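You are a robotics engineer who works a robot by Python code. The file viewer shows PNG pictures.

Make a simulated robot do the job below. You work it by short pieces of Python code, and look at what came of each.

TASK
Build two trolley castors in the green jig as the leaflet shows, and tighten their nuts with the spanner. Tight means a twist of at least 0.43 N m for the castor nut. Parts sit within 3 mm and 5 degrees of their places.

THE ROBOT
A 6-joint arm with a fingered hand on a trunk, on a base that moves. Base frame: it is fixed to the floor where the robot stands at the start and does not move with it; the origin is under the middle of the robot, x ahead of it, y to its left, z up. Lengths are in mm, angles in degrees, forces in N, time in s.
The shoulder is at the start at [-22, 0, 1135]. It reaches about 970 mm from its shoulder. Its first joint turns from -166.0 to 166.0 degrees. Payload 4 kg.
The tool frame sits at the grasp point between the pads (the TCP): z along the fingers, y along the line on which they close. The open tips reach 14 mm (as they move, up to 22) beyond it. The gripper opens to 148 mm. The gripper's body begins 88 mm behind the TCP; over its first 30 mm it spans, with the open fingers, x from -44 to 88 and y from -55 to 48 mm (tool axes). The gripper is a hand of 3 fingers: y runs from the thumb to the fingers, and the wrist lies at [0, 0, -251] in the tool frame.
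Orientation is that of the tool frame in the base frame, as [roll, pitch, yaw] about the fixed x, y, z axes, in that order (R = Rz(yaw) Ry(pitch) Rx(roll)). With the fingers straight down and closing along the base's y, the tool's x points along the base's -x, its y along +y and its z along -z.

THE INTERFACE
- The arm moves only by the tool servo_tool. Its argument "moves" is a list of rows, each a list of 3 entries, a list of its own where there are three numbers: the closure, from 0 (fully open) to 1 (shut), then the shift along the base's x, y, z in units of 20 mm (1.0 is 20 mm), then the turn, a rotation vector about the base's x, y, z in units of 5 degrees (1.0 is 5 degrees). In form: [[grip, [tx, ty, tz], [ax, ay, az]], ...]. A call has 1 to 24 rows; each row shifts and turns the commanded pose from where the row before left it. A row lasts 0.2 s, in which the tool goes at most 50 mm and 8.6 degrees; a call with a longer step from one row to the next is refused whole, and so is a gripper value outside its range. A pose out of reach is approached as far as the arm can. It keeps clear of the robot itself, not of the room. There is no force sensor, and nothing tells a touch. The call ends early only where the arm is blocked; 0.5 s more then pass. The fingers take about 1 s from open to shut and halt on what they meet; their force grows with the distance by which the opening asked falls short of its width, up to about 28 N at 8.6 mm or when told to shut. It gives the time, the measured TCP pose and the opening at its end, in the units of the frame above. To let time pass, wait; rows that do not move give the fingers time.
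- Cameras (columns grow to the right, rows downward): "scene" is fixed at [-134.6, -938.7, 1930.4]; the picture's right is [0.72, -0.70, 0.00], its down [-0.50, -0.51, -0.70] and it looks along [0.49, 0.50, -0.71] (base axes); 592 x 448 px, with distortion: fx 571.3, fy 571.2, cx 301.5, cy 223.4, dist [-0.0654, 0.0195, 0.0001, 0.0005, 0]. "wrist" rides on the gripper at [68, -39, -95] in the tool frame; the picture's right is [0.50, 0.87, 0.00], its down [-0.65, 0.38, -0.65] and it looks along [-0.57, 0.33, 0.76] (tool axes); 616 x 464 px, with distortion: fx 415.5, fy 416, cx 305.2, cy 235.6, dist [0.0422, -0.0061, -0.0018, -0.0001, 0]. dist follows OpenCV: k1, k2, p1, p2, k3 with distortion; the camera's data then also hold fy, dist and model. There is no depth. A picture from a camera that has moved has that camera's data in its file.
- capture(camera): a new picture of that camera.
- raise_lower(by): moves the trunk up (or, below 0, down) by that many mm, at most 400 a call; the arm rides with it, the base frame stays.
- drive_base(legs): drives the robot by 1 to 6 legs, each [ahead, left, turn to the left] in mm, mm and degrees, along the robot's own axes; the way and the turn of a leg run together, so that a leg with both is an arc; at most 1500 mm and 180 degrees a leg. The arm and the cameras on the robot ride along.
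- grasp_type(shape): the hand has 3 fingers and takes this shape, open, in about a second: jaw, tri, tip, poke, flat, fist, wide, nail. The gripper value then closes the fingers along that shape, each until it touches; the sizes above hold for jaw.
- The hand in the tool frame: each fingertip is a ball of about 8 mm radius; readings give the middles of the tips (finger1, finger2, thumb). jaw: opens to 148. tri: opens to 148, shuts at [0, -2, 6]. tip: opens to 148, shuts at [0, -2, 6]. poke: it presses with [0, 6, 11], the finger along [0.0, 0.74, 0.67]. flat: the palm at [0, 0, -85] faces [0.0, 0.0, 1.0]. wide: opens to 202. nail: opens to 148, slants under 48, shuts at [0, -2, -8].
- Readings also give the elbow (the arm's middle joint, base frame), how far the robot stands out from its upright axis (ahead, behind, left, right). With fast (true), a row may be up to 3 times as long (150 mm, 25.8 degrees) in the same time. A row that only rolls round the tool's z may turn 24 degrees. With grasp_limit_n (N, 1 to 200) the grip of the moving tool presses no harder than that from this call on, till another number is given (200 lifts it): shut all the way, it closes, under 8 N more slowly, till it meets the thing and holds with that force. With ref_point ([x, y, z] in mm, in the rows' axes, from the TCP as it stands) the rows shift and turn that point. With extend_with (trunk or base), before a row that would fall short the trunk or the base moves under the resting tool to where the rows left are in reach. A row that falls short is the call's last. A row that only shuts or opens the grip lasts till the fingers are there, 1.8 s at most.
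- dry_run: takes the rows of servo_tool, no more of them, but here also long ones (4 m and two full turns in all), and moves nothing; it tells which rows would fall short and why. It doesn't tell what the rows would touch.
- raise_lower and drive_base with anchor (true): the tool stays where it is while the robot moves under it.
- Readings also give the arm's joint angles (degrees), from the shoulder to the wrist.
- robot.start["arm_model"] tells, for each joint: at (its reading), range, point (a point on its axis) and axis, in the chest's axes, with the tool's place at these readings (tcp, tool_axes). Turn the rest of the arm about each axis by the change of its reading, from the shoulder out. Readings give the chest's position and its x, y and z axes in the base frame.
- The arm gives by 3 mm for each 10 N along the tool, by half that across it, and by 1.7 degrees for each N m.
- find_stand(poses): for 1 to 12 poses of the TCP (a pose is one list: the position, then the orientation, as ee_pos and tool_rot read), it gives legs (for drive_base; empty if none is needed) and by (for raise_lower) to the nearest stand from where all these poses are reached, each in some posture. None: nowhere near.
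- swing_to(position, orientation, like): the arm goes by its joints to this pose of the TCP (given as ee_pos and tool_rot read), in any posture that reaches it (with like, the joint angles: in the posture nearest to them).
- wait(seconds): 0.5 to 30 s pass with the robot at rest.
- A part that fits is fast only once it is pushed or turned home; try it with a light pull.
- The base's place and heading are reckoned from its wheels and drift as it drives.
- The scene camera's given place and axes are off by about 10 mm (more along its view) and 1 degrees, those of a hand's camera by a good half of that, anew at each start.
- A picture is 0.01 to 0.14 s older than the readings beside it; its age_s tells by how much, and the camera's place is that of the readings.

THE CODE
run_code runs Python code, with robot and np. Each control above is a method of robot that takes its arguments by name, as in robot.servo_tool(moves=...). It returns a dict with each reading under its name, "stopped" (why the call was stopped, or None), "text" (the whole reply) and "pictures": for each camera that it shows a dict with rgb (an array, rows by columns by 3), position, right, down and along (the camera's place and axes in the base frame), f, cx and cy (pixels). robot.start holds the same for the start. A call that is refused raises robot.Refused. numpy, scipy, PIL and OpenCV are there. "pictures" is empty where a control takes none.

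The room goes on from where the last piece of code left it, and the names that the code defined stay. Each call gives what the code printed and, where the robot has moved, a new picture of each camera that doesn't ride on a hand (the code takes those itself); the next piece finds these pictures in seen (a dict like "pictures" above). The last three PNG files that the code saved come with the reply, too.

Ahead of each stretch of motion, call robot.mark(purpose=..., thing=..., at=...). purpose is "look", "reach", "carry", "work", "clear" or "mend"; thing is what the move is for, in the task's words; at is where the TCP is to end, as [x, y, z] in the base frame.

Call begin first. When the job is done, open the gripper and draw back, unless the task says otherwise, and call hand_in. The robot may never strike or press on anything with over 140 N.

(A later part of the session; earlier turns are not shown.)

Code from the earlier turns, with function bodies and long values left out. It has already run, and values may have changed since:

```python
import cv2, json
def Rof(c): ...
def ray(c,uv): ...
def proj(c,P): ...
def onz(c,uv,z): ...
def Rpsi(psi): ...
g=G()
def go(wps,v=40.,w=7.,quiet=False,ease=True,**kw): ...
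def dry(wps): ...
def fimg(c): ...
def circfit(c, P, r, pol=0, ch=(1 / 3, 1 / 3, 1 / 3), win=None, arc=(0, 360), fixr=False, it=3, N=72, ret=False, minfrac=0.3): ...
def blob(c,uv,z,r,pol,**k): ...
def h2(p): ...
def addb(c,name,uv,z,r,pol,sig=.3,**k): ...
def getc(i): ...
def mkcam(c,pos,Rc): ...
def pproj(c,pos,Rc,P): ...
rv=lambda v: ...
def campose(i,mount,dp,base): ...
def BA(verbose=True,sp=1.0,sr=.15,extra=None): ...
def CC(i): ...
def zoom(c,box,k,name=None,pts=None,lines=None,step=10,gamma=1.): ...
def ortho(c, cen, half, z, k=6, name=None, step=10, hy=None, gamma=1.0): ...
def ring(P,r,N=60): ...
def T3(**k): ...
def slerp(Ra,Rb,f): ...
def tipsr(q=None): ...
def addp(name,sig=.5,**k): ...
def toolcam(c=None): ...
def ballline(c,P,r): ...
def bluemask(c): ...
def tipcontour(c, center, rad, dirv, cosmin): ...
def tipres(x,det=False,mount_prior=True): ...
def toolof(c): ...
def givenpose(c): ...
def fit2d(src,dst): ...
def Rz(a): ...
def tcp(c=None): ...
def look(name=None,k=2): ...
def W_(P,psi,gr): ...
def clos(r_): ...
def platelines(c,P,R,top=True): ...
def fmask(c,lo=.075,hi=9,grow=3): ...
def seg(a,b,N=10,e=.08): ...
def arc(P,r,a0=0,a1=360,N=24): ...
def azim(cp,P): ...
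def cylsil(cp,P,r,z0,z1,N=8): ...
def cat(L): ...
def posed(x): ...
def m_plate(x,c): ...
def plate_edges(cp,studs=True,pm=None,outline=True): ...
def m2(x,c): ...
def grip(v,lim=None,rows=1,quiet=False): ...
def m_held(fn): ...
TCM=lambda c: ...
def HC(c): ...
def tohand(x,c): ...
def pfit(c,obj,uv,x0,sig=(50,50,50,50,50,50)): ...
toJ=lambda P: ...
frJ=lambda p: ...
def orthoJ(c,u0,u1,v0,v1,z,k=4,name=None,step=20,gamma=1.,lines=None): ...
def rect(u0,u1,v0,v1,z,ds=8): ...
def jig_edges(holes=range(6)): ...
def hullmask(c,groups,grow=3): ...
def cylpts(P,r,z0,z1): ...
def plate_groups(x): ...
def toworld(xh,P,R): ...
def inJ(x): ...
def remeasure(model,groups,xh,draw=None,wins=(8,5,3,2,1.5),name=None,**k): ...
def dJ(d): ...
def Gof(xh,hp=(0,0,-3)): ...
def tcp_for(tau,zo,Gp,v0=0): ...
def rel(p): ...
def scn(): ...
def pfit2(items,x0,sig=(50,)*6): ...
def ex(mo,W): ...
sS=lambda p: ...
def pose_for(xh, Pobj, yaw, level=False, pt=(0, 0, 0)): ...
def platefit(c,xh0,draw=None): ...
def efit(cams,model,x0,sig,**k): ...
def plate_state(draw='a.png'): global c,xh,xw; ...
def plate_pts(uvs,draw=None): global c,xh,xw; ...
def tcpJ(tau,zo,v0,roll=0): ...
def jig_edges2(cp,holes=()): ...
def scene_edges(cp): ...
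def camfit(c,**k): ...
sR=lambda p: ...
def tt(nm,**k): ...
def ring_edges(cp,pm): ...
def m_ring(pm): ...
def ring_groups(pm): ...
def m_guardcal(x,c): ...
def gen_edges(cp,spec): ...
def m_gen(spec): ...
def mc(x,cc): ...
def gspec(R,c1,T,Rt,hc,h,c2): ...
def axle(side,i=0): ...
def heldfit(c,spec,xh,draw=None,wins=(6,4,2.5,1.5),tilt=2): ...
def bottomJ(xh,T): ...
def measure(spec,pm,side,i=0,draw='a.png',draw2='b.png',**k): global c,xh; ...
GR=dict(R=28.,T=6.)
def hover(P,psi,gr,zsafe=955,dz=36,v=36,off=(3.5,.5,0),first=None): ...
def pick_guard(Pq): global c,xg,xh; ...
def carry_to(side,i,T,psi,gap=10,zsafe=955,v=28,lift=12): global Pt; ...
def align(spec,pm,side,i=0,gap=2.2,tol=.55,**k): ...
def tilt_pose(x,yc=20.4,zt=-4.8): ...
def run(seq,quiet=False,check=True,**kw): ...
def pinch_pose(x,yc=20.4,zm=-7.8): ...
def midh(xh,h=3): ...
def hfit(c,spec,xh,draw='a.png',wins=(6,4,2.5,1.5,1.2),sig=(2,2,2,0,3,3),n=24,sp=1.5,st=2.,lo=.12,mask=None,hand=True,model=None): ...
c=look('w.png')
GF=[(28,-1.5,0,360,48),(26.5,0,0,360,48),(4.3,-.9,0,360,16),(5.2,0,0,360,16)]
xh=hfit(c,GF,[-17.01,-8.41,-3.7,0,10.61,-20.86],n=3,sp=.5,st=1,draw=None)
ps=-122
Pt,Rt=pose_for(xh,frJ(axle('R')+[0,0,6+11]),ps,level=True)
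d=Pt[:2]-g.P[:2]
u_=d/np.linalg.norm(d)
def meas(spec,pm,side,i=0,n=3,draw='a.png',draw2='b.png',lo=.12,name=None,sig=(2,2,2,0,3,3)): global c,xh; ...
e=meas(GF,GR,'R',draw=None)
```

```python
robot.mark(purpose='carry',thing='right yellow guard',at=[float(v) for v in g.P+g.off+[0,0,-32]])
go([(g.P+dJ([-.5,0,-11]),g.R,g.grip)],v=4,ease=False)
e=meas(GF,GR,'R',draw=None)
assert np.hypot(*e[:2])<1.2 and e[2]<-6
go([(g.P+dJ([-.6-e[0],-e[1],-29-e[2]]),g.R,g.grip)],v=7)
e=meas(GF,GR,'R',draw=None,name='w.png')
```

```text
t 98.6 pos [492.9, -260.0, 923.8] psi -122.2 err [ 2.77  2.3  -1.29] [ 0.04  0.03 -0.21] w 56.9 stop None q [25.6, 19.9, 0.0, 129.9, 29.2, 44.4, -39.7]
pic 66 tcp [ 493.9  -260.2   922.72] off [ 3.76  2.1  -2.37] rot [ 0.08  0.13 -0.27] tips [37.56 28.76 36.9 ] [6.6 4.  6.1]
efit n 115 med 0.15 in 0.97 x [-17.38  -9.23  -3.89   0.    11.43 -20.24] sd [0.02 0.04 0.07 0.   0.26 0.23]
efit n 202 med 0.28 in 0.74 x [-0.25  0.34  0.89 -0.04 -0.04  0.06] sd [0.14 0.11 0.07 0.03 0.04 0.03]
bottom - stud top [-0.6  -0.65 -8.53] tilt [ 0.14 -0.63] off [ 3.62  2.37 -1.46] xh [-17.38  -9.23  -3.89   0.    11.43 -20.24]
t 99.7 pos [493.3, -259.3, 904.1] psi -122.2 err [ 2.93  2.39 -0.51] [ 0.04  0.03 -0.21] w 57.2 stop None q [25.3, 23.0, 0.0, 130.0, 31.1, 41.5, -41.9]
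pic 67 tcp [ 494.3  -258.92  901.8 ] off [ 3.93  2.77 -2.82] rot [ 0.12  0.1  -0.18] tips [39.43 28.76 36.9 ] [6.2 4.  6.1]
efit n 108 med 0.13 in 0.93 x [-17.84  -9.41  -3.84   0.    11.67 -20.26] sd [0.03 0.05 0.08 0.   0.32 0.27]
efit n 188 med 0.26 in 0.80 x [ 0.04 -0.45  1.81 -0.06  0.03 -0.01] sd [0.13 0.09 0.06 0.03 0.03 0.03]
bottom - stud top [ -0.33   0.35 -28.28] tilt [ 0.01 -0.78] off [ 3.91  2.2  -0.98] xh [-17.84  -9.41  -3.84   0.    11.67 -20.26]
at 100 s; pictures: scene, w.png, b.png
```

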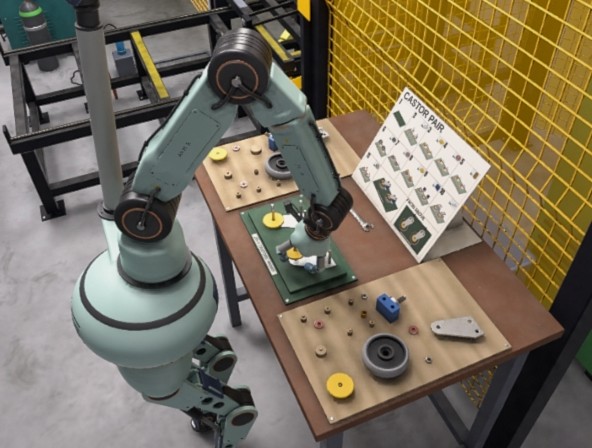

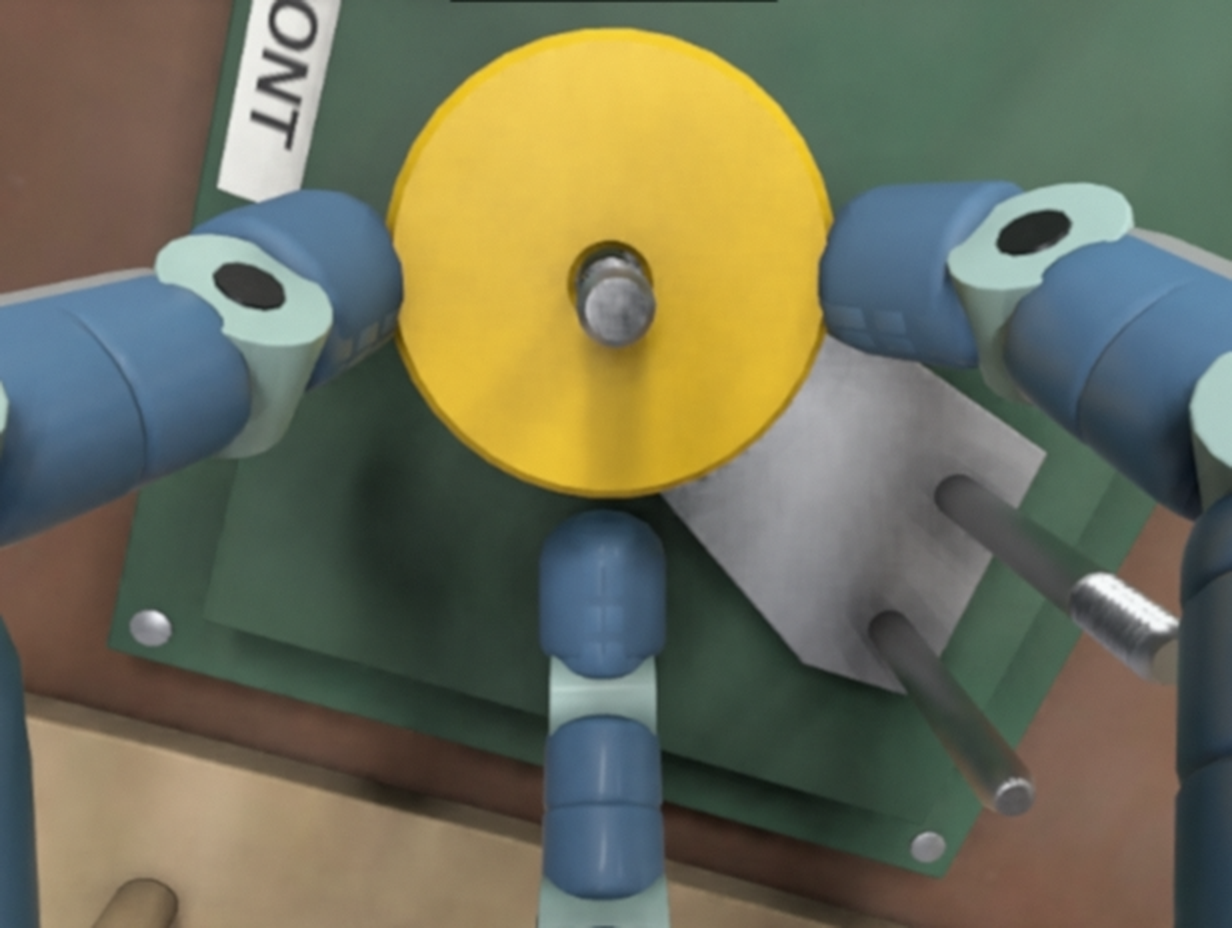

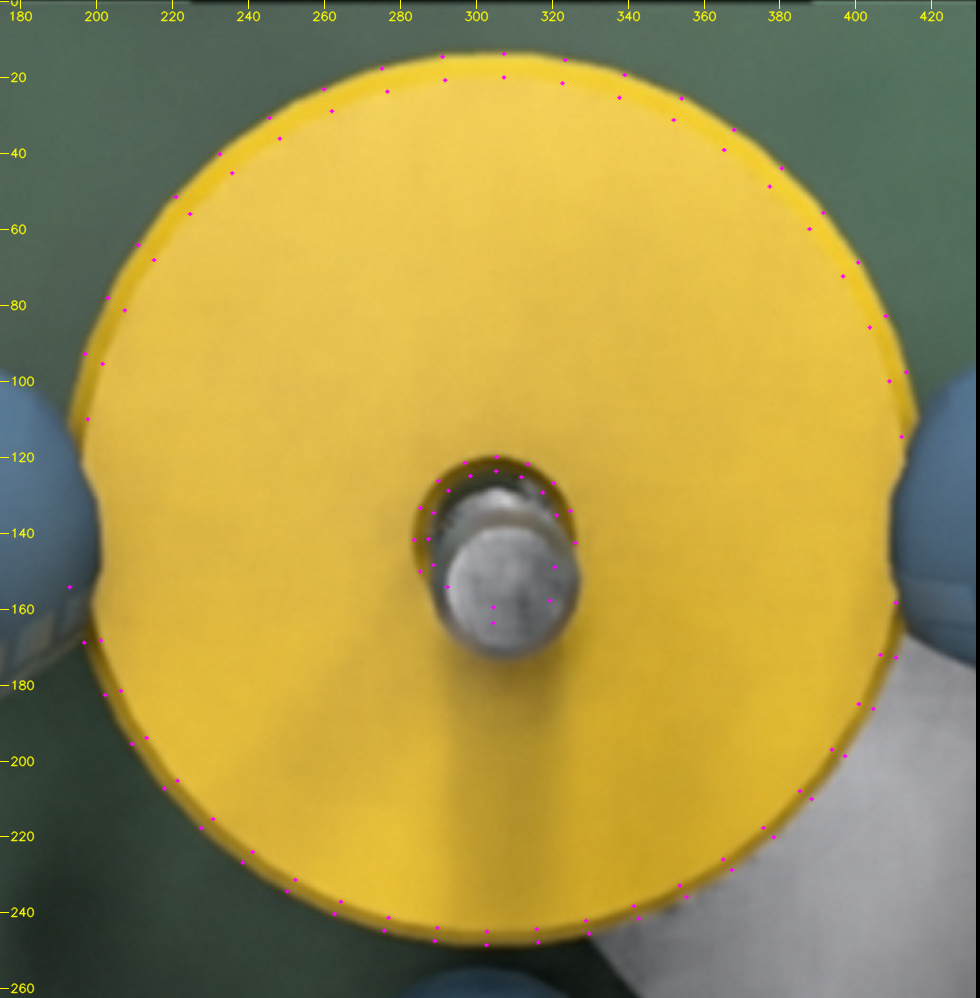

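```python
robot.mark(purpose='clear',thing='right yellow guard',at=[float(v) for v in g.P+[0,0,30]])
grip(clos(44))
c=look('a.png')
Pb=np.array([404.5,-409.6,863.3]);print(toJ(Pb))
robot.mark(purpose='reach',thing='first bearing (right castor)',at=[404.5,-409.6,935.])
PSI=-133.4
R1=Rpsi(PSI);g.off=np.array([3.5,1.,0])
go([(g.P+dJ([-1,-4,32]),slerp(g.R,R1,.15),g.grip),(g.P+dJ([-6,-45,48]),slerp(g.R,R1,.55),g.grip),W_([404.5,-409.6,935],R1,g.grip)],v=34)
q=robot.grasp_type(shape='nail');print(q['text']);g.last=q;g.grip=0.
c=look('w.png')
```

```text
t 100.8 pos [493.2, -259.2, 904.4] psi -122.2 err [ 2.83  2.49 -0.21] [-0.05  0.09 -0.21] w 72.3 stop None q [25.3, 22.9, 0.0, 130.0, 31.1, 41.5, -41.9]
pic 68 tcp [ 494.23 -258.81  902.22] off [ 3.86  2.88 -2.39] rot [ 0.08  0.08 -0.21] tips [43.21 42.35 44.6 ] [4.5 7.2 6.8]
[ -23.07 -191.04   -5.37]
t 103.0 pos [403.7, -409.6, 932.2] psi -133.3 err [ 2.7  1.  -2.8] [-0.14 -0.15  0.1 ] w 71.4 stop None q [41.1, 16.0, 0.0, 130.8, 9.9, 28.2, -27.6]
time: 103.9
ee_pos: [403.3, -409.9, 932.4]
tool_rot: [179.8, 0.0, 46.6]
width: 142.2
shape: nail
fingertips: [[71.1, 40.0, 6.0], [-69.3, 39.0, 6.6], [-0.1, -81.6, 6.1]]
joint angles: [41.1, 16.0, 0.0, 130.8, 9.8, 28.2, -27.4]
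elbow: [330.3, -225.7, 1470.8]
trunk travel left (down, up): [-284.0, 33.0]
robot x, y, heading: [243.9, -94.3, -21.5]
stands out: [334.0, 271.0, 359.0, 327.0]
chest position: [199.2, -77.8, 1139.5]
chest axes: [[0.9248, -0.3603, -0.1222], [0.363, 0.9318, 0.0], [0.1139, -0.0444, 0.9925]]
pic 69 tcp [ 404.03 -411.34  931.13] off [ 3.03 -0.74 -3.87] rot [-0.04 -0.08 -0.02] tips [81.58 79.52 81.6 ] [6.  6.6 6.1]
at 104 s; pictures: scene, a.png, w.png
```

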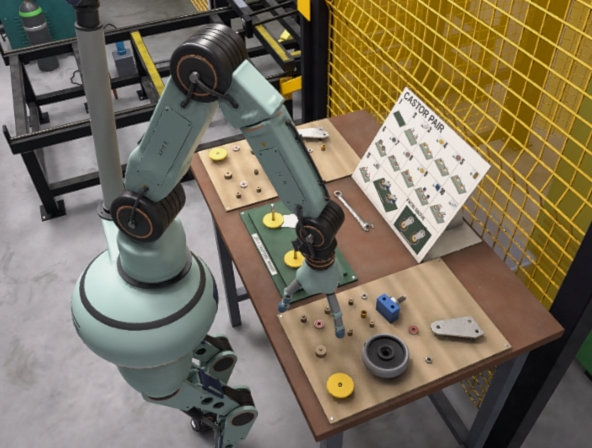

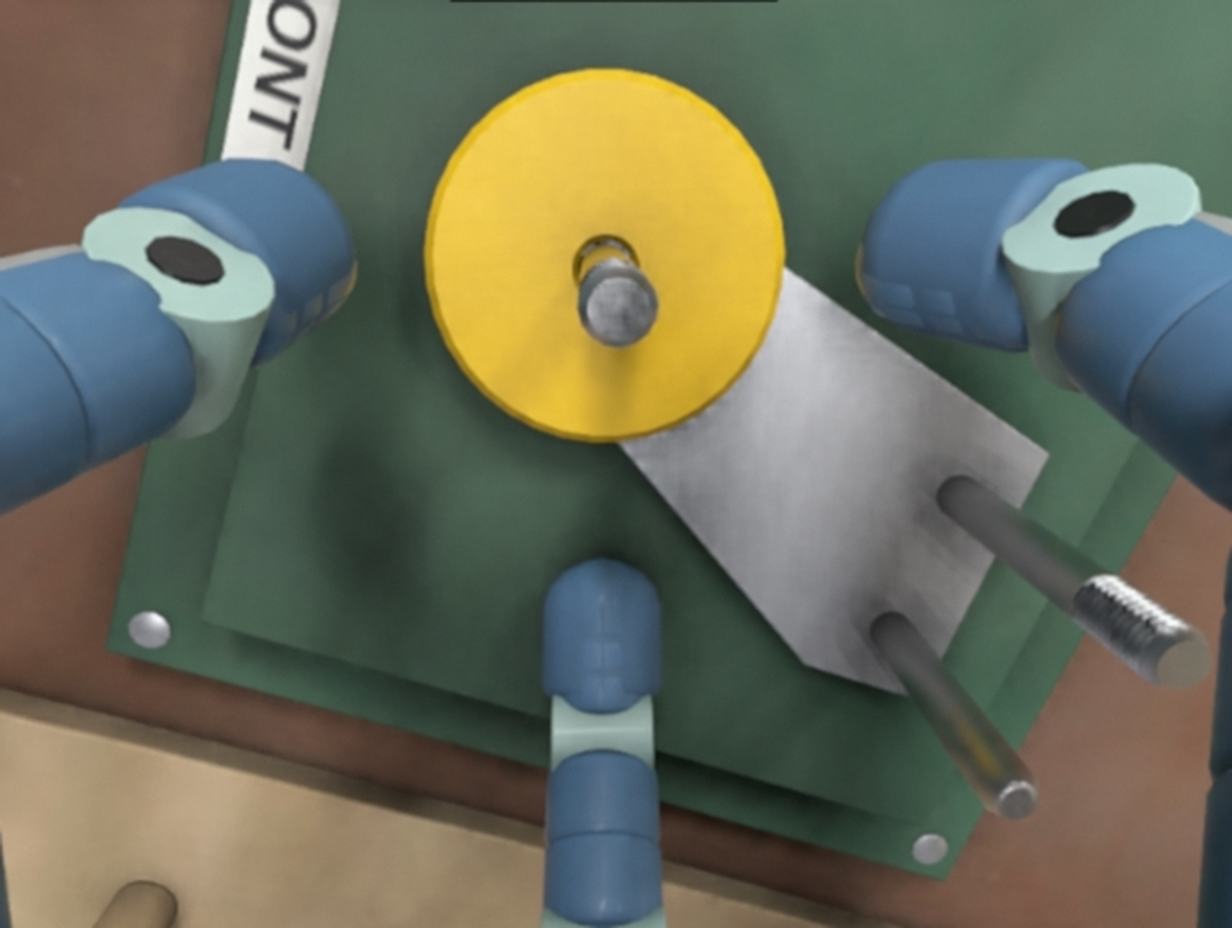

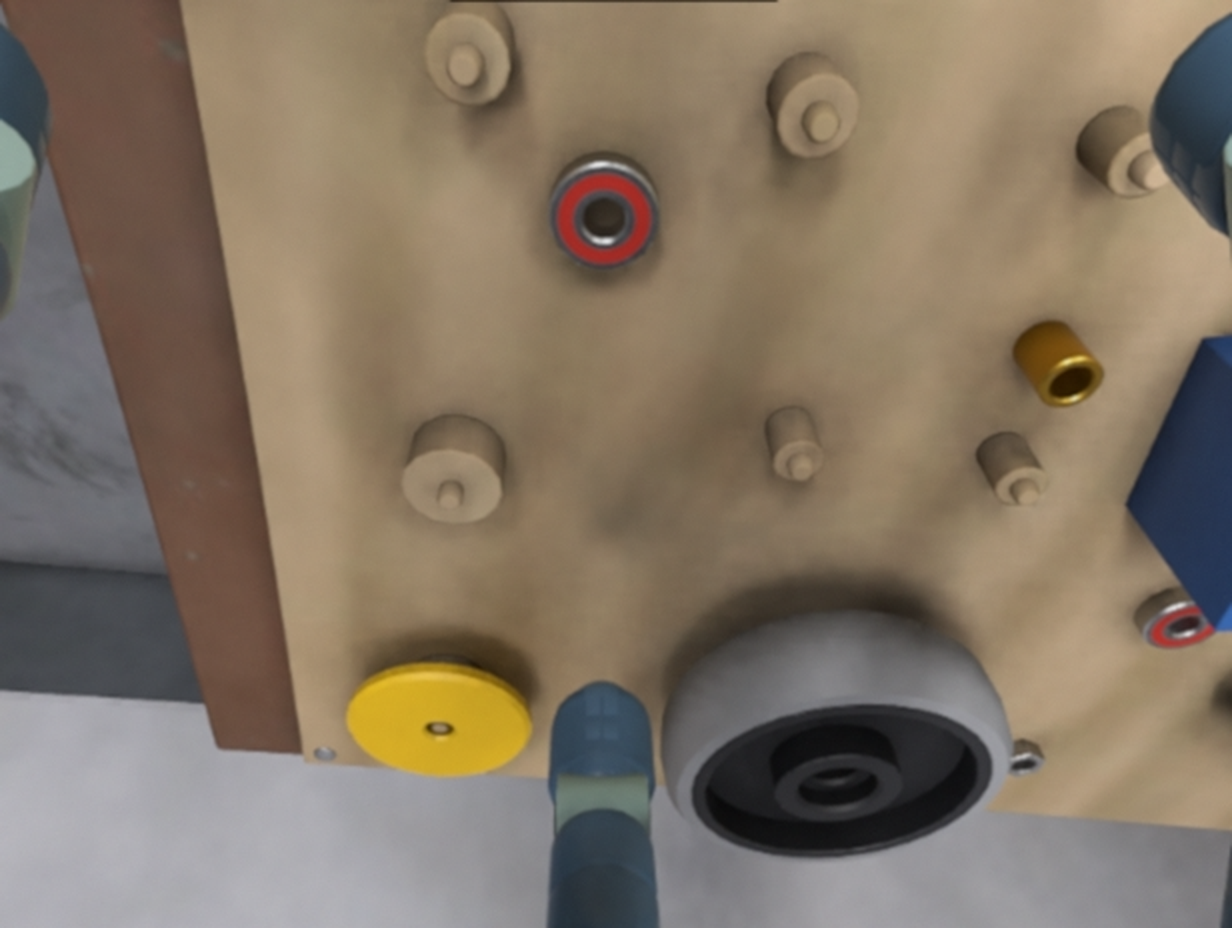

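```python
for nm,uv in dict(b=(302.5,108.5),p1=(232,32),p2=(410,61),p3=(572,85),g=(225,247),p4=(400,233),p5=(512,246)).items():
    z=863.3 if nm=='b' else 876
    P=onz(c,uv,z);d=P-Pb;print(nm,P,toJ(P),'dist %.0f az %.0f'%(np.hypot(*d[:2]),np.degrees(np.arctan2(d[1],d[0]))))
print('fingers az',150+PSI,30+PSI,-90+PSI)
g.off=np.array([3.2,.5,-2.5])
go([W_([404.5,-409.6,905],R1,.77)],v=8,ease=False)
run([(g.P,g.R,.77)])
print(g.last['text'])
c=look('w.png')
```

```text
b [ 404.97 -411.21  863.3 ] [ -22.05 -192.37   -5.37] dist 2 az -74
p1 [ 389.97 -376.29  876.  ] [ -48.76 -165.33    7.33] dist 36 az 114
p2 [ 444.68 -397.99  876.  ] [  10.1  -165.56    7.33] dist 42 az 16
p3 [ 498.41 -419.33  876.  ] [  67.91 -165.81    7.33] dist 94 az -6
g [ 355.98 -462.89  876.  ] [ -48.79 -258.36    7.33] dist 72 az -132
p4 [ 436.04 -473.16  876.  ] [  29.49 -238.7     7.33] dist 71 az -64
p5 [ 486.06 -493.32  876.  ] [  83.42 -239.21    7.33] dist 117 az -46
fingers az 16.599999999999994 -103.4 -223.4
t 105.1 pos [402.1, -410.1, 905.9] psi -133.4 err [ 0.8  0.  -1.6] [-0.07 -0.07 -0.  ] w 89.9 stop None q [40.7, 19.7, 0.0, 131.4, 11.3, 24.0, -28.7]
t 105.8 pos [402.1, -410.2, 906.1] psi -133.4 err [ 0.8 -0.1 -1.4] [-0.14 -0.15 -0.  ] w 46.4 stop None q [40.7, 19.6, 0.0, 131.4, 11.3, 24.0, -28.7]
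time: 105.8
ee_pos: [402.1, -410.2, 906.1]
tool_rot: [179.8, 0.0, 46.6]
width: 46.4
shape: nail
fingertips: [[22.0, 13.7, -7.9], [-22.3, 13.4, -8.1], [0.2, -29.7, -7.8]]
joint angles: [40.7, 19.6, 0.0, 131.4, 11.3, 24.0, -28.7]
elbow: [343.3, -247.0, 1455.1]
joints allow a turn about the tool's z of: [200.0, -140.0]
trunk travel left (down, up): [-284.0, 33.0]
robot x, y, heading: [243.9, -94.3, -21.5]
stands out: [324.0, 271.0, 359.0, 313.0]
chest position: [199.2, -77.8, 1139.5]
chest axes: [[0.9248, -0.3603, -0.1222], [0.363, 0.9318, 0.0], [0.1139, -0.0444, 0.9925]]
pic 70 tcp [ 404.24 -411.07  905.36] off [ 2.94 -0.97 -2.14] rot [-0.04  0.01  0.1 ] tips [25.92 26.02 29.7 ] [-7.9 -8.1 -7.8]
at 106 s; pictures: scene, w.png
```

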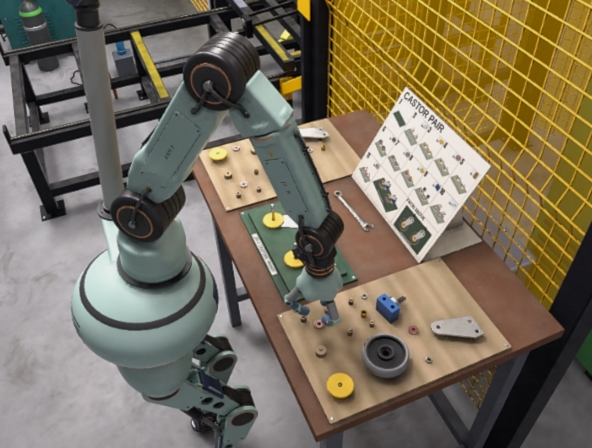

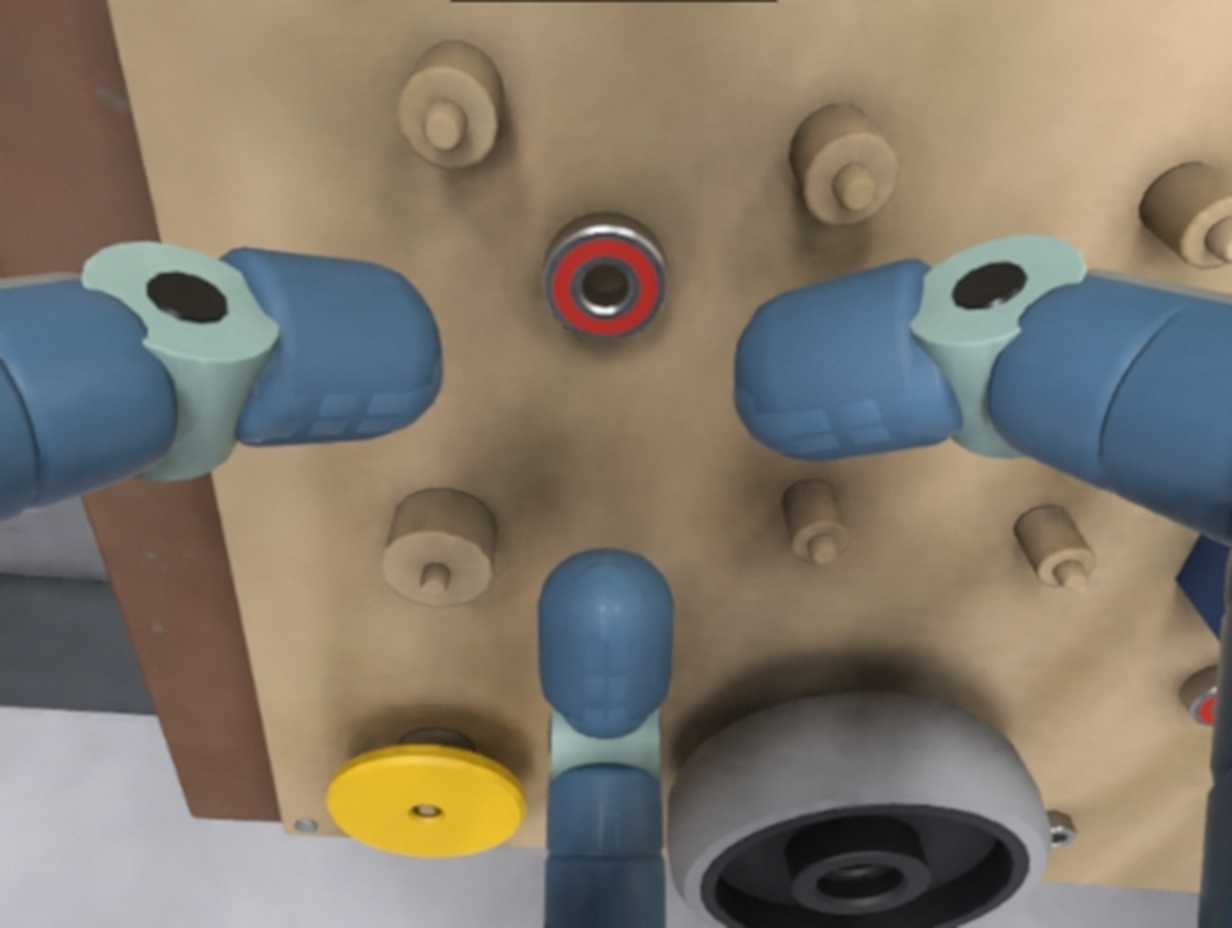

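```python
tc=toolcam();cc=mkcam(getc(c['id']),tc['position'],Rof(tc))
def onplane(cam,uv,n,d):
    r_=ray(cam,uv)[0];n=np.array(n,float);t=(d-cam['position']@n)/(r_@n);return cam['position']+t*r_
for off in (8,10): print('thumb knuckle',onplane(cc,(93,148),[1,0,0],off))
print('thumb tip end',onplane(cc,(220,180),[1,0,0],0))
T=np.array(g.last['fingertips']);print(proj(cc,T))
zoom(c,(260,95,345,180),11,'a.png')
for r_,pol in((9.5,0),(6,0),(11,0)):
    print(circfit(c,onz(c,(302.5,143),863.3),r_,ch=(1,-.5,-.5) if r_<11 else (1/3,1/3,1/3),win=1.))
zoom(c,(0,100,400,400),3,'b.png',pts=proj(cc,T),lines=[proj(cc,t+8*np.c_[np.cos(a)*Rof(cc)[0][0]+np.sin(a)*Rof(cc)[1][0],np.cos(a)*Rof(cc)[0][1]+np.sin(a)*Rof(cc)[1][1],np.cos(a)*Rof(cc)[0][2]+np.sin(a)*Rof(cc)[1][2]]) for t in T for a in [np.linspace(0,6.3,40)]],step=20)
```

```text
thumb knuckle [  8.   -48.49 -19.83]
thumb knuckle [ 10.   -47.98 -22.48]
thumb tip end [  0.   -23.51  -0.26]
[[398.28 196.9 ]
 [302.45 302.89]
 [190.55 185.93]]
(array([ 404.52, -412.2 ,  863.3 ]), np.float64(9.038353822955589), np.float64(0.04613736063027448))
(array([ 404.52, -412.2 ,  863.3 ]), np.float64(6.14599074431423), np.float64(0.023290987401122214))
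(array([ 404.73, -411.44,  863.3 ]), np.float64(10.701974194689605), np.float64(0.2936014501944057))
at 106 s; pictures: a.png, b.png
```

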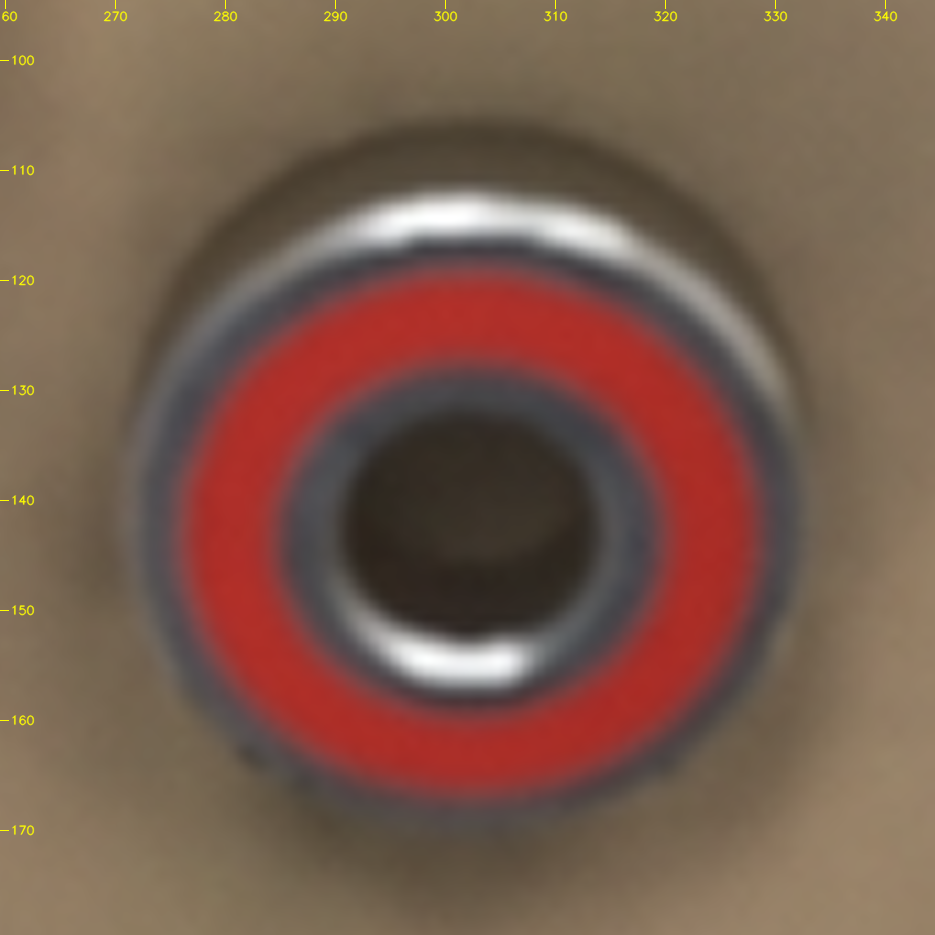

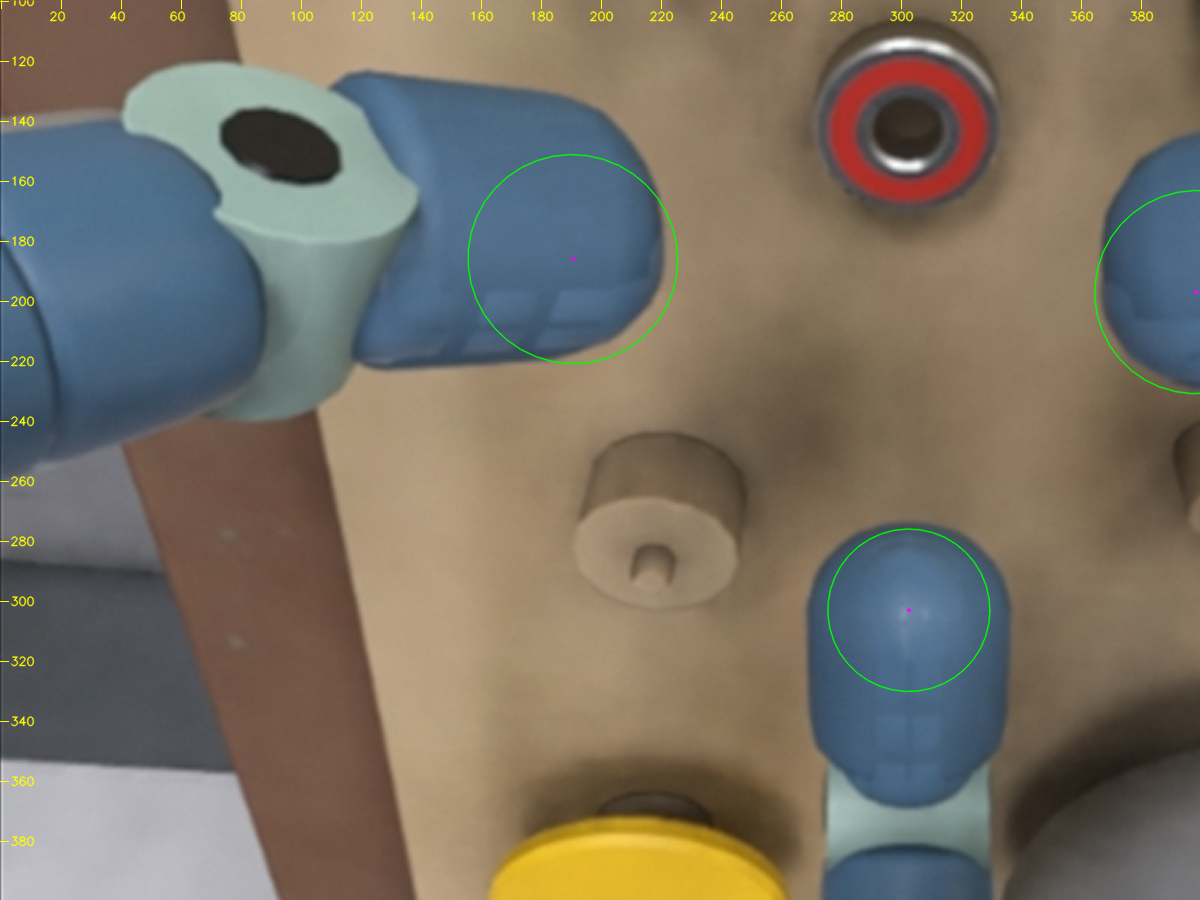

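```python
RED=(1,-.5,-.5)
rs_=[]
for i in (63,69,70):
    ci=CC(i);P0=np.array([404.7,-410.8,863.3])
    P1,r1,_=circfit(ci,P0,9.,ch=RED,pol=-1,win=2.5,arc=(0,360));P1,r1,e1=circfit(ci,P1,r1,ch=RED,pol=-1,win=1);P2,r2,e2=circfit(ci,P1,6.15,ch=RED,pol=1,win=1);print(i,P1,r1,r2,e1,e2,ci['position'][2]);rs_.append((r1,r2))
def redfit(cam,x0,sig=(3,3,3,0,0,0),wins=(8,5,3,2,1.5),draw=None,mask=None,spec=None,verbose=True):
    cr=dict(cam);f=fimg(cam);red=np.clip(f[...,0]-.5*f[...,1]-.5*f[...,2],0,255);im=np.repeat(red[...,None],3,2)*1.2
    return cr,im
```

```text
63 [ 404.44 -409.08  863.3 ] 9.000739583942794 6.17922861181589 0.07971875073937344 0.031316753801856105 986.0405972930555
69 [ 404.51 -411.63  863.3 ] 9.038321619999488 6.131146770337235 0.035713578892176565 0.050487291981400645 1019.4484232844276
70 [ 404.52 -412.2   863.3 ] 9.038358314283228 6.1459821131995485 0.04563094869943443 0.023480766128613356 993.6521045482856
at 106 s; pictures: none, as the robot has not moved
```

```python
BS=[(9.03,0,0,360,48),(6.15,0,0,360,32)];BR={'R':11.,'T':7.}
def redcam(cam):
    d=dict(cam);f=fimg(cam);red=np.clip(f[...,0]-np.maximum(f[...,1],f[...,2])*1.25,0,255);d['fi']=np.repeat(red[...,None],3,2).astype(np.float32);return d
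def bfit(cam,x0,sig=(4,4,3,0,0,0),wins=(14,9,5,3,2,1.5),draw=None,verbose=True):
    # start from the centroid of the red blob nearest to the guess
    cr=redcam(cam);x0=np.array(x0,float);uv=proj(cam,x0[:3])[0];m=(cr['fi'][...,0]>35).astype(np.uint8);n,lab,st,cen=cv2.connectedComponentsWithStats(cv2.dilate(m,np.ones((5,5),np.uint8)))
    ok=[i for i in range(1,n) if st[i,4]>60];i=min(ok,key=lambda i:np.linalg.norm(cen[i]-uv))
    x0[:3]=onz(cam,cen[i],x0[2]);mk=cv2.dilate((bluemask(cam)>.12).astype(np.uint8),np.ones((5,5),np.uint8))>0
    mk=fmask(cam,lo=.14,grow=2)
    return efit([cr],m_gen(BS),x0,sig,wins=wins[2:],masks=[mk],draw=draw,verbose=verbose,thr=4)
NC=np.array([0,-1.7,0]) # closing centre of the nail shape in the hand frame
xb=bfit(c,[404.5,-412,863.3,0,0,0]);print(xb)
ps=-85.
go([W_(np.r_[xb[:2]+[-.3,.3],893]-Rz(ps)@NC,ps,.80),W_(np.r_[xb[:2]+[-.6,.3],870.5]-Rz(ps)@NC,ps,.80)],v=9,w=8.4)
c=look('w.png');xb=bfit(c,xb,draw='a.png');print(tohand(xb,c),g.last['fingertips'])
```

```text
efit n 80 med 0.04 in 1.00 x [ 404.52 -412.23  863.27    0.      0.      0.  ] sd [0.03 0.12 0.24 0.   0.   0.  ]
[ 404.52 -412.23  863.27    0.      0.      0.  ]
t 108.6 pos [405.2, -408.2, 872.6] psi -85.3 err [ 2.53  2.6  -0.04] [ 0.1   0.01 -0.3 ] w 29.4 stop None q [39.9, 25.1, 0.0, 131.3, 14.3, 18.8, -79.3]
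pic 71 tcp [ 406.99 -409.15  871.15] off [ 4.32  1.65 -1.5 ] rot [ 0.11 -0.09 -0.18] tips [23.1  22.5  22.62] [-7.7 -8.1 -8.5]
efit n 80 med 0.13 in 1.00 x [ 405.45 -410.58  864.41    0.      0.      0.  ] sd [0.07 0.1  0.17 0.   0.   0.  ]
[ 1.31 -1.66 -6.74 85.18 -0.1  -0.1 ] [[19.8, 11.9, -7.7], [-19.9, 10.5, -8.1], [0.9, -22.6, -8.5]]
at 109 s; pictures: scene, w.png, a.png
```

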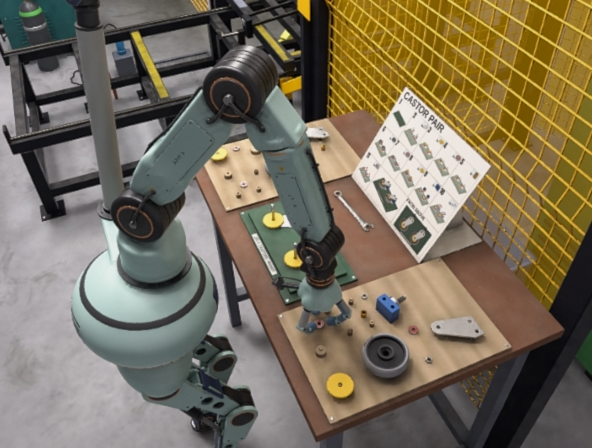

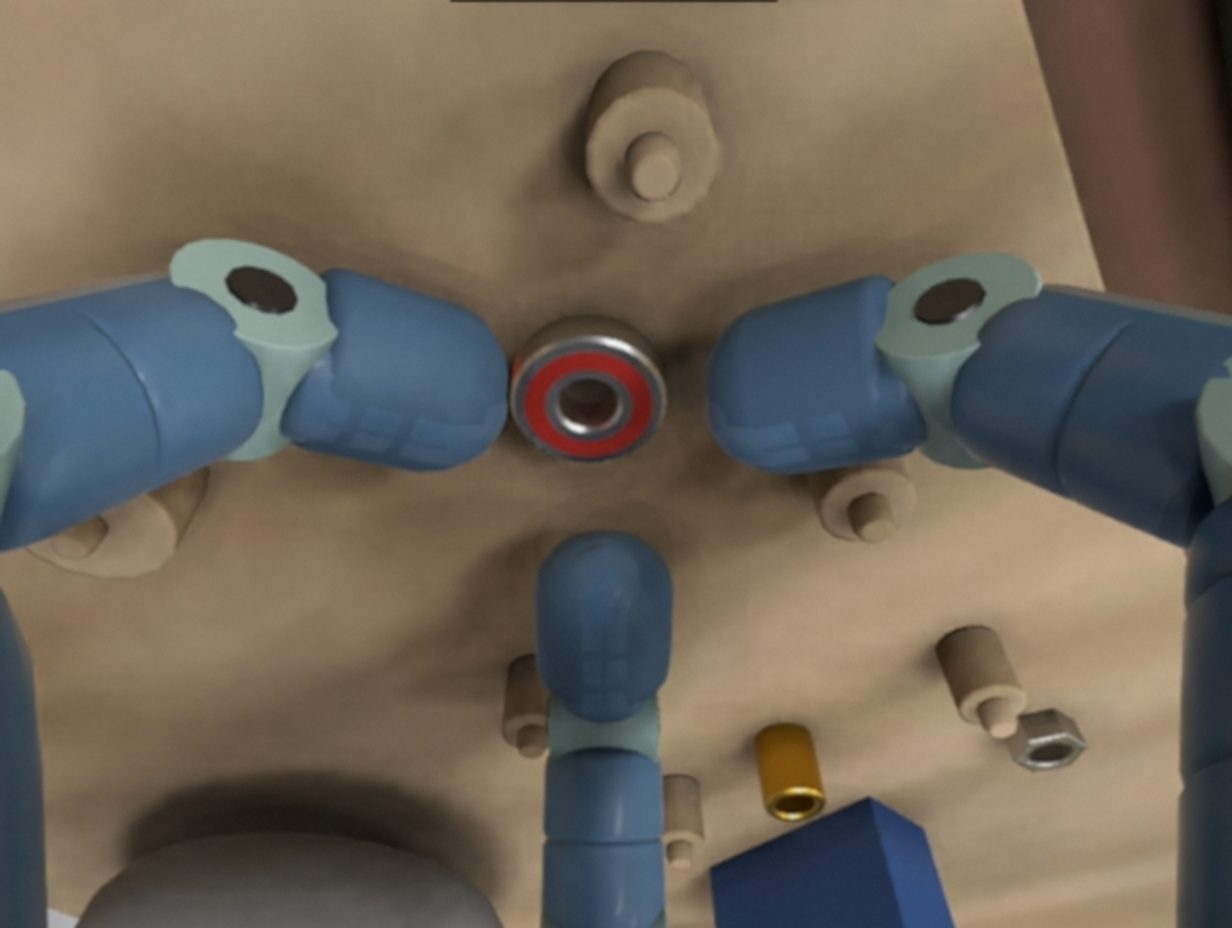

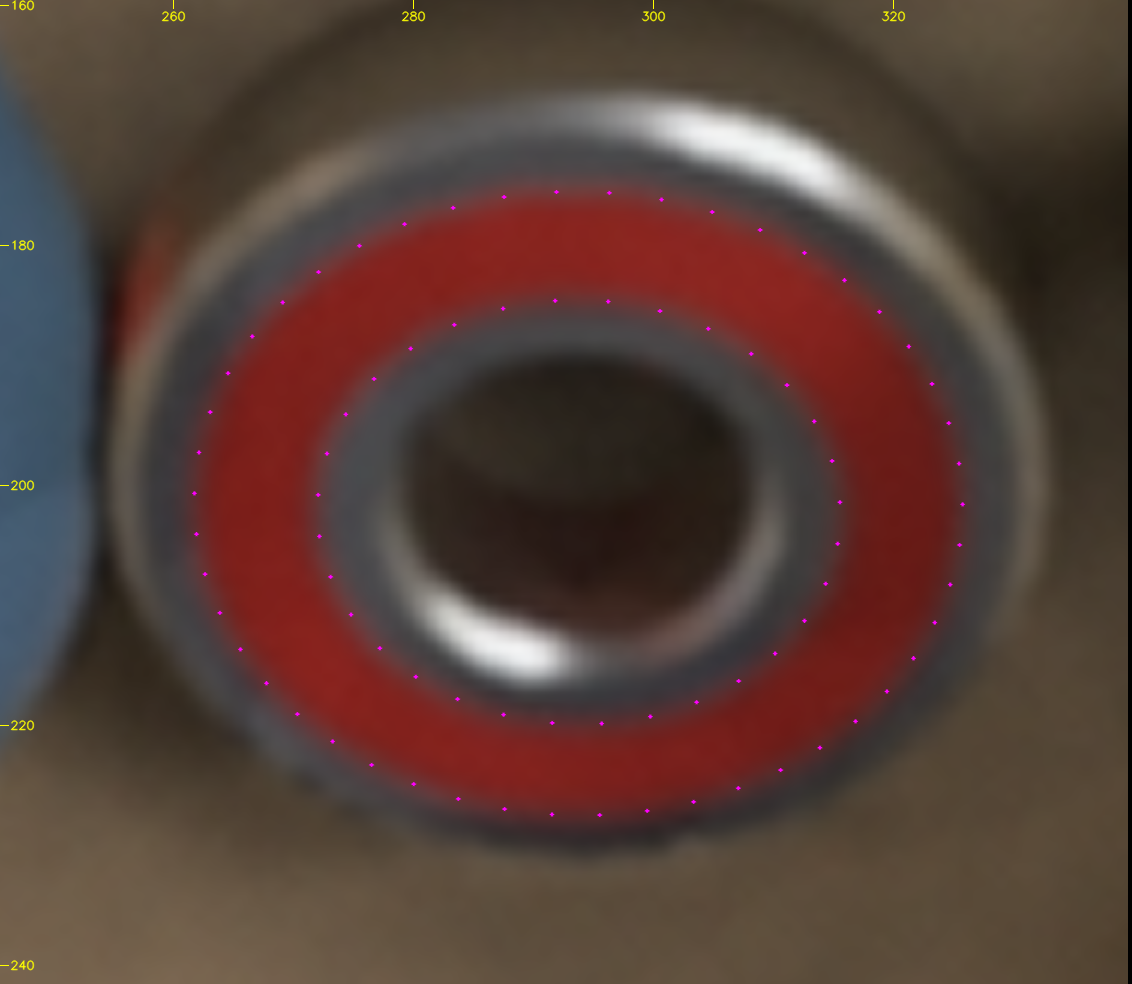

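```python
xh=tohand(xb,c);xh[3]=0
go([(g.P+Rz(ps)@np.array([xh[0],xh[1]+.5,0])+[0,0,-4],g.R,g.grip),(g.P+Rz(ps)@np.array([xh[0],xh[1]+.5,0])+[-.3,0,xh[2]-7+1.2],g.R,g.grip)],v=5,ease=False)
c=look('w.png');xb=bfit(c,xb,draw=None);xh=tohand(xb,c);xh[3]=0;print(xh,g.last['fingertips'])
```

```text
t 109.7 pos [402.3, -411.2, 858.2] psi -85.3 err [ 0.98  1.01 -1.91] [ 0.11 -0.09 -0.3 ] w 29.4 stop None q [40.2, 27.2, 0.0, 131.0, 15.9, 17.0, -81.2]
pic 72 tcp [ 404.96 -410.37  857.85] off [ 3.64  1.84 -2.25] rot [ 0.12  0.01 -0.22] tips [23.1  22.5  22.62] [-7.7 -8.1 -8.5]
efit n 80 med 0.10 in 1.00 x [ 405.67 -409.6   863.53    0.      0.      0.  ] sd [0.07 0.09 0.13 0.   0.   0.  ]
[-0.72  0.77  5.67  0.    0.   -0.12] [[19.8, 11.9, -7.7], [-19.9, 10.5, -8.1], [0.9, -22.6, -8.5]]
at 110 s; pictures: scene, w.png
```

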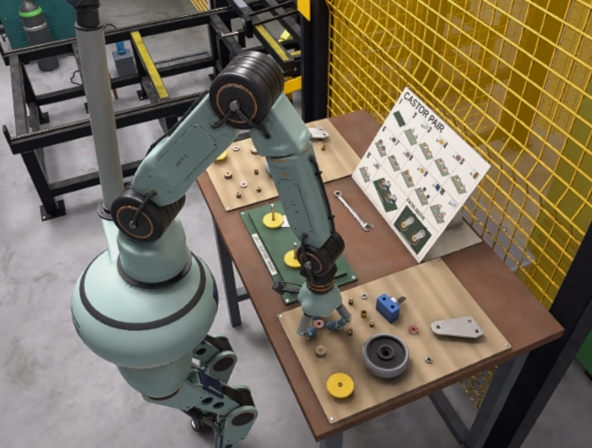

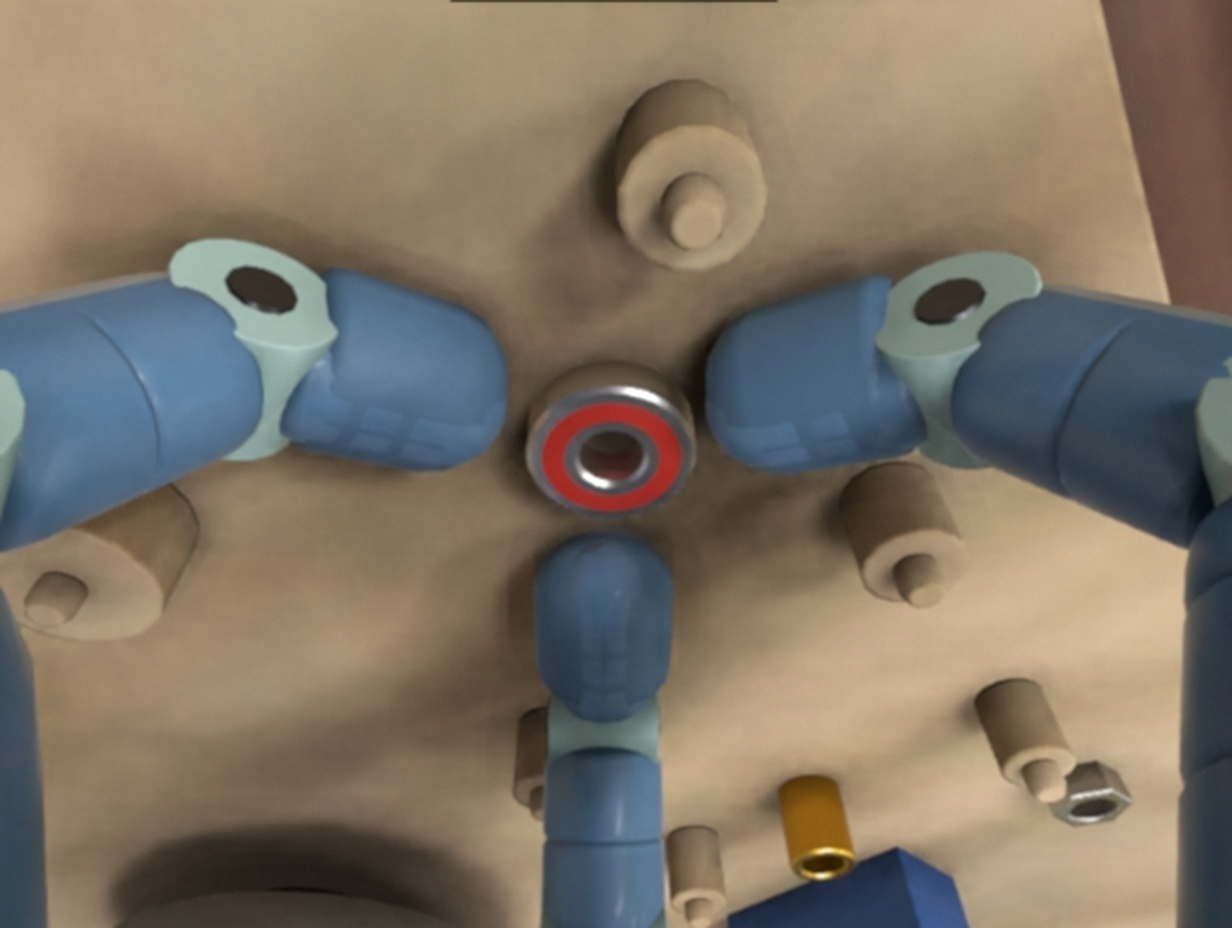

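```python
go([(g.P+Rz(ps)@np.array([xh[0]*.7,xh[1]*.7+.3,0])+[0,0,-1.8],g.R,g.grip)],v=5,ease=False)
c=look();xb=bfit(c,xb,draw=None);xh=tohand(xb,c);xh[3]=0;print(xh,g.last['fingertips'])
```

```text
t 110.0 pos [403.5, -410.7, 858.5] psi -85.3 err [1.39 0.93 0.19] [ 0.11 -0.09 -0.3 ] w 29.7 stop None q [40.0, 27.4, 0.0, 130.9, 15.9, 16.9, -81.0]
pic 73 tcp [ 405.93 -410.15  856.51] off [ 3.82  1.49 -1.8 ] rot [ 0.2  -0.03 -0.23] tips [22.04 22.5  22.62] [-8.8 -8.1 -8.5]
efit n 80 med 0.10 in 1.00 x [ 405.89 -409.89  862.68    0.      0.      0.  ] sd [0.07 0.09 0.13 0.   0.   0.  ]
[-0.28 -0.02  6.17  0.   -0.05 -0.19] [[19.1, 11.0, -8.8], [-19.9, 10.5, -8.1], [0.9, -22.6, -8.5]]
at 110 s; pictures: scene
```

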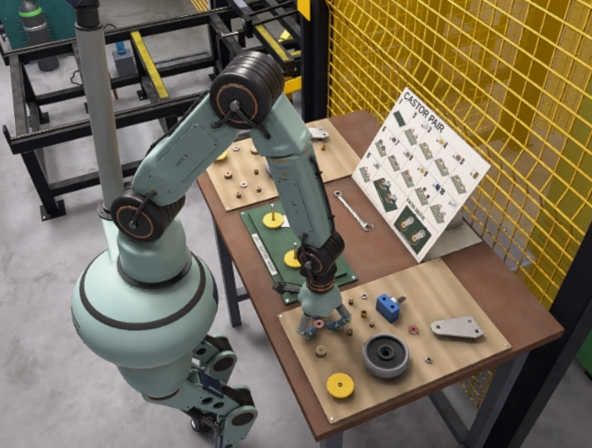

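```python
grip(1.,5)
c=look('w.png');xb=bfit(c,xb,sig=(4,4,3,0,3,3),draw='a.png');xh=tohand(xb,c);xh[3]=0;print(xh,g.last['fingertips'])
```

```text
t 110.7 pos [403.7, -410.8, 858.5] psi -85.3 err [1.59 0.83 0.19] [ 0.01 -0.1  -0.3 ] w 20.0 stop None q [40.0, 27.4, 0.0, 130.9, 16.0, 16.9, -81.0]
pic 74 tcp [ 406.07 -410.19  856.55] off [ 3.96  1.44 -1.76] rot [ 0.17 -0.05 -0.22] tips [17.85 17.4  18.  ] [-8.8 -7.9 -8.1]
efit n 80 med 0.10 in 1.00 x [ 407.37 -410.87  863.36    0.     -0.07   -0.37] sd [0.11 0.15 0.22 0.   0.31 0.31]
[ 0.77  1.25  6.81  0.    0.3  -0.26] [[15.3, 9.2, -8.8], [-15.5, 7.9, -7.9], [-0.4, -18.0, -8.1]]
at 111 s; pictures: scene, w.png, a.png
```

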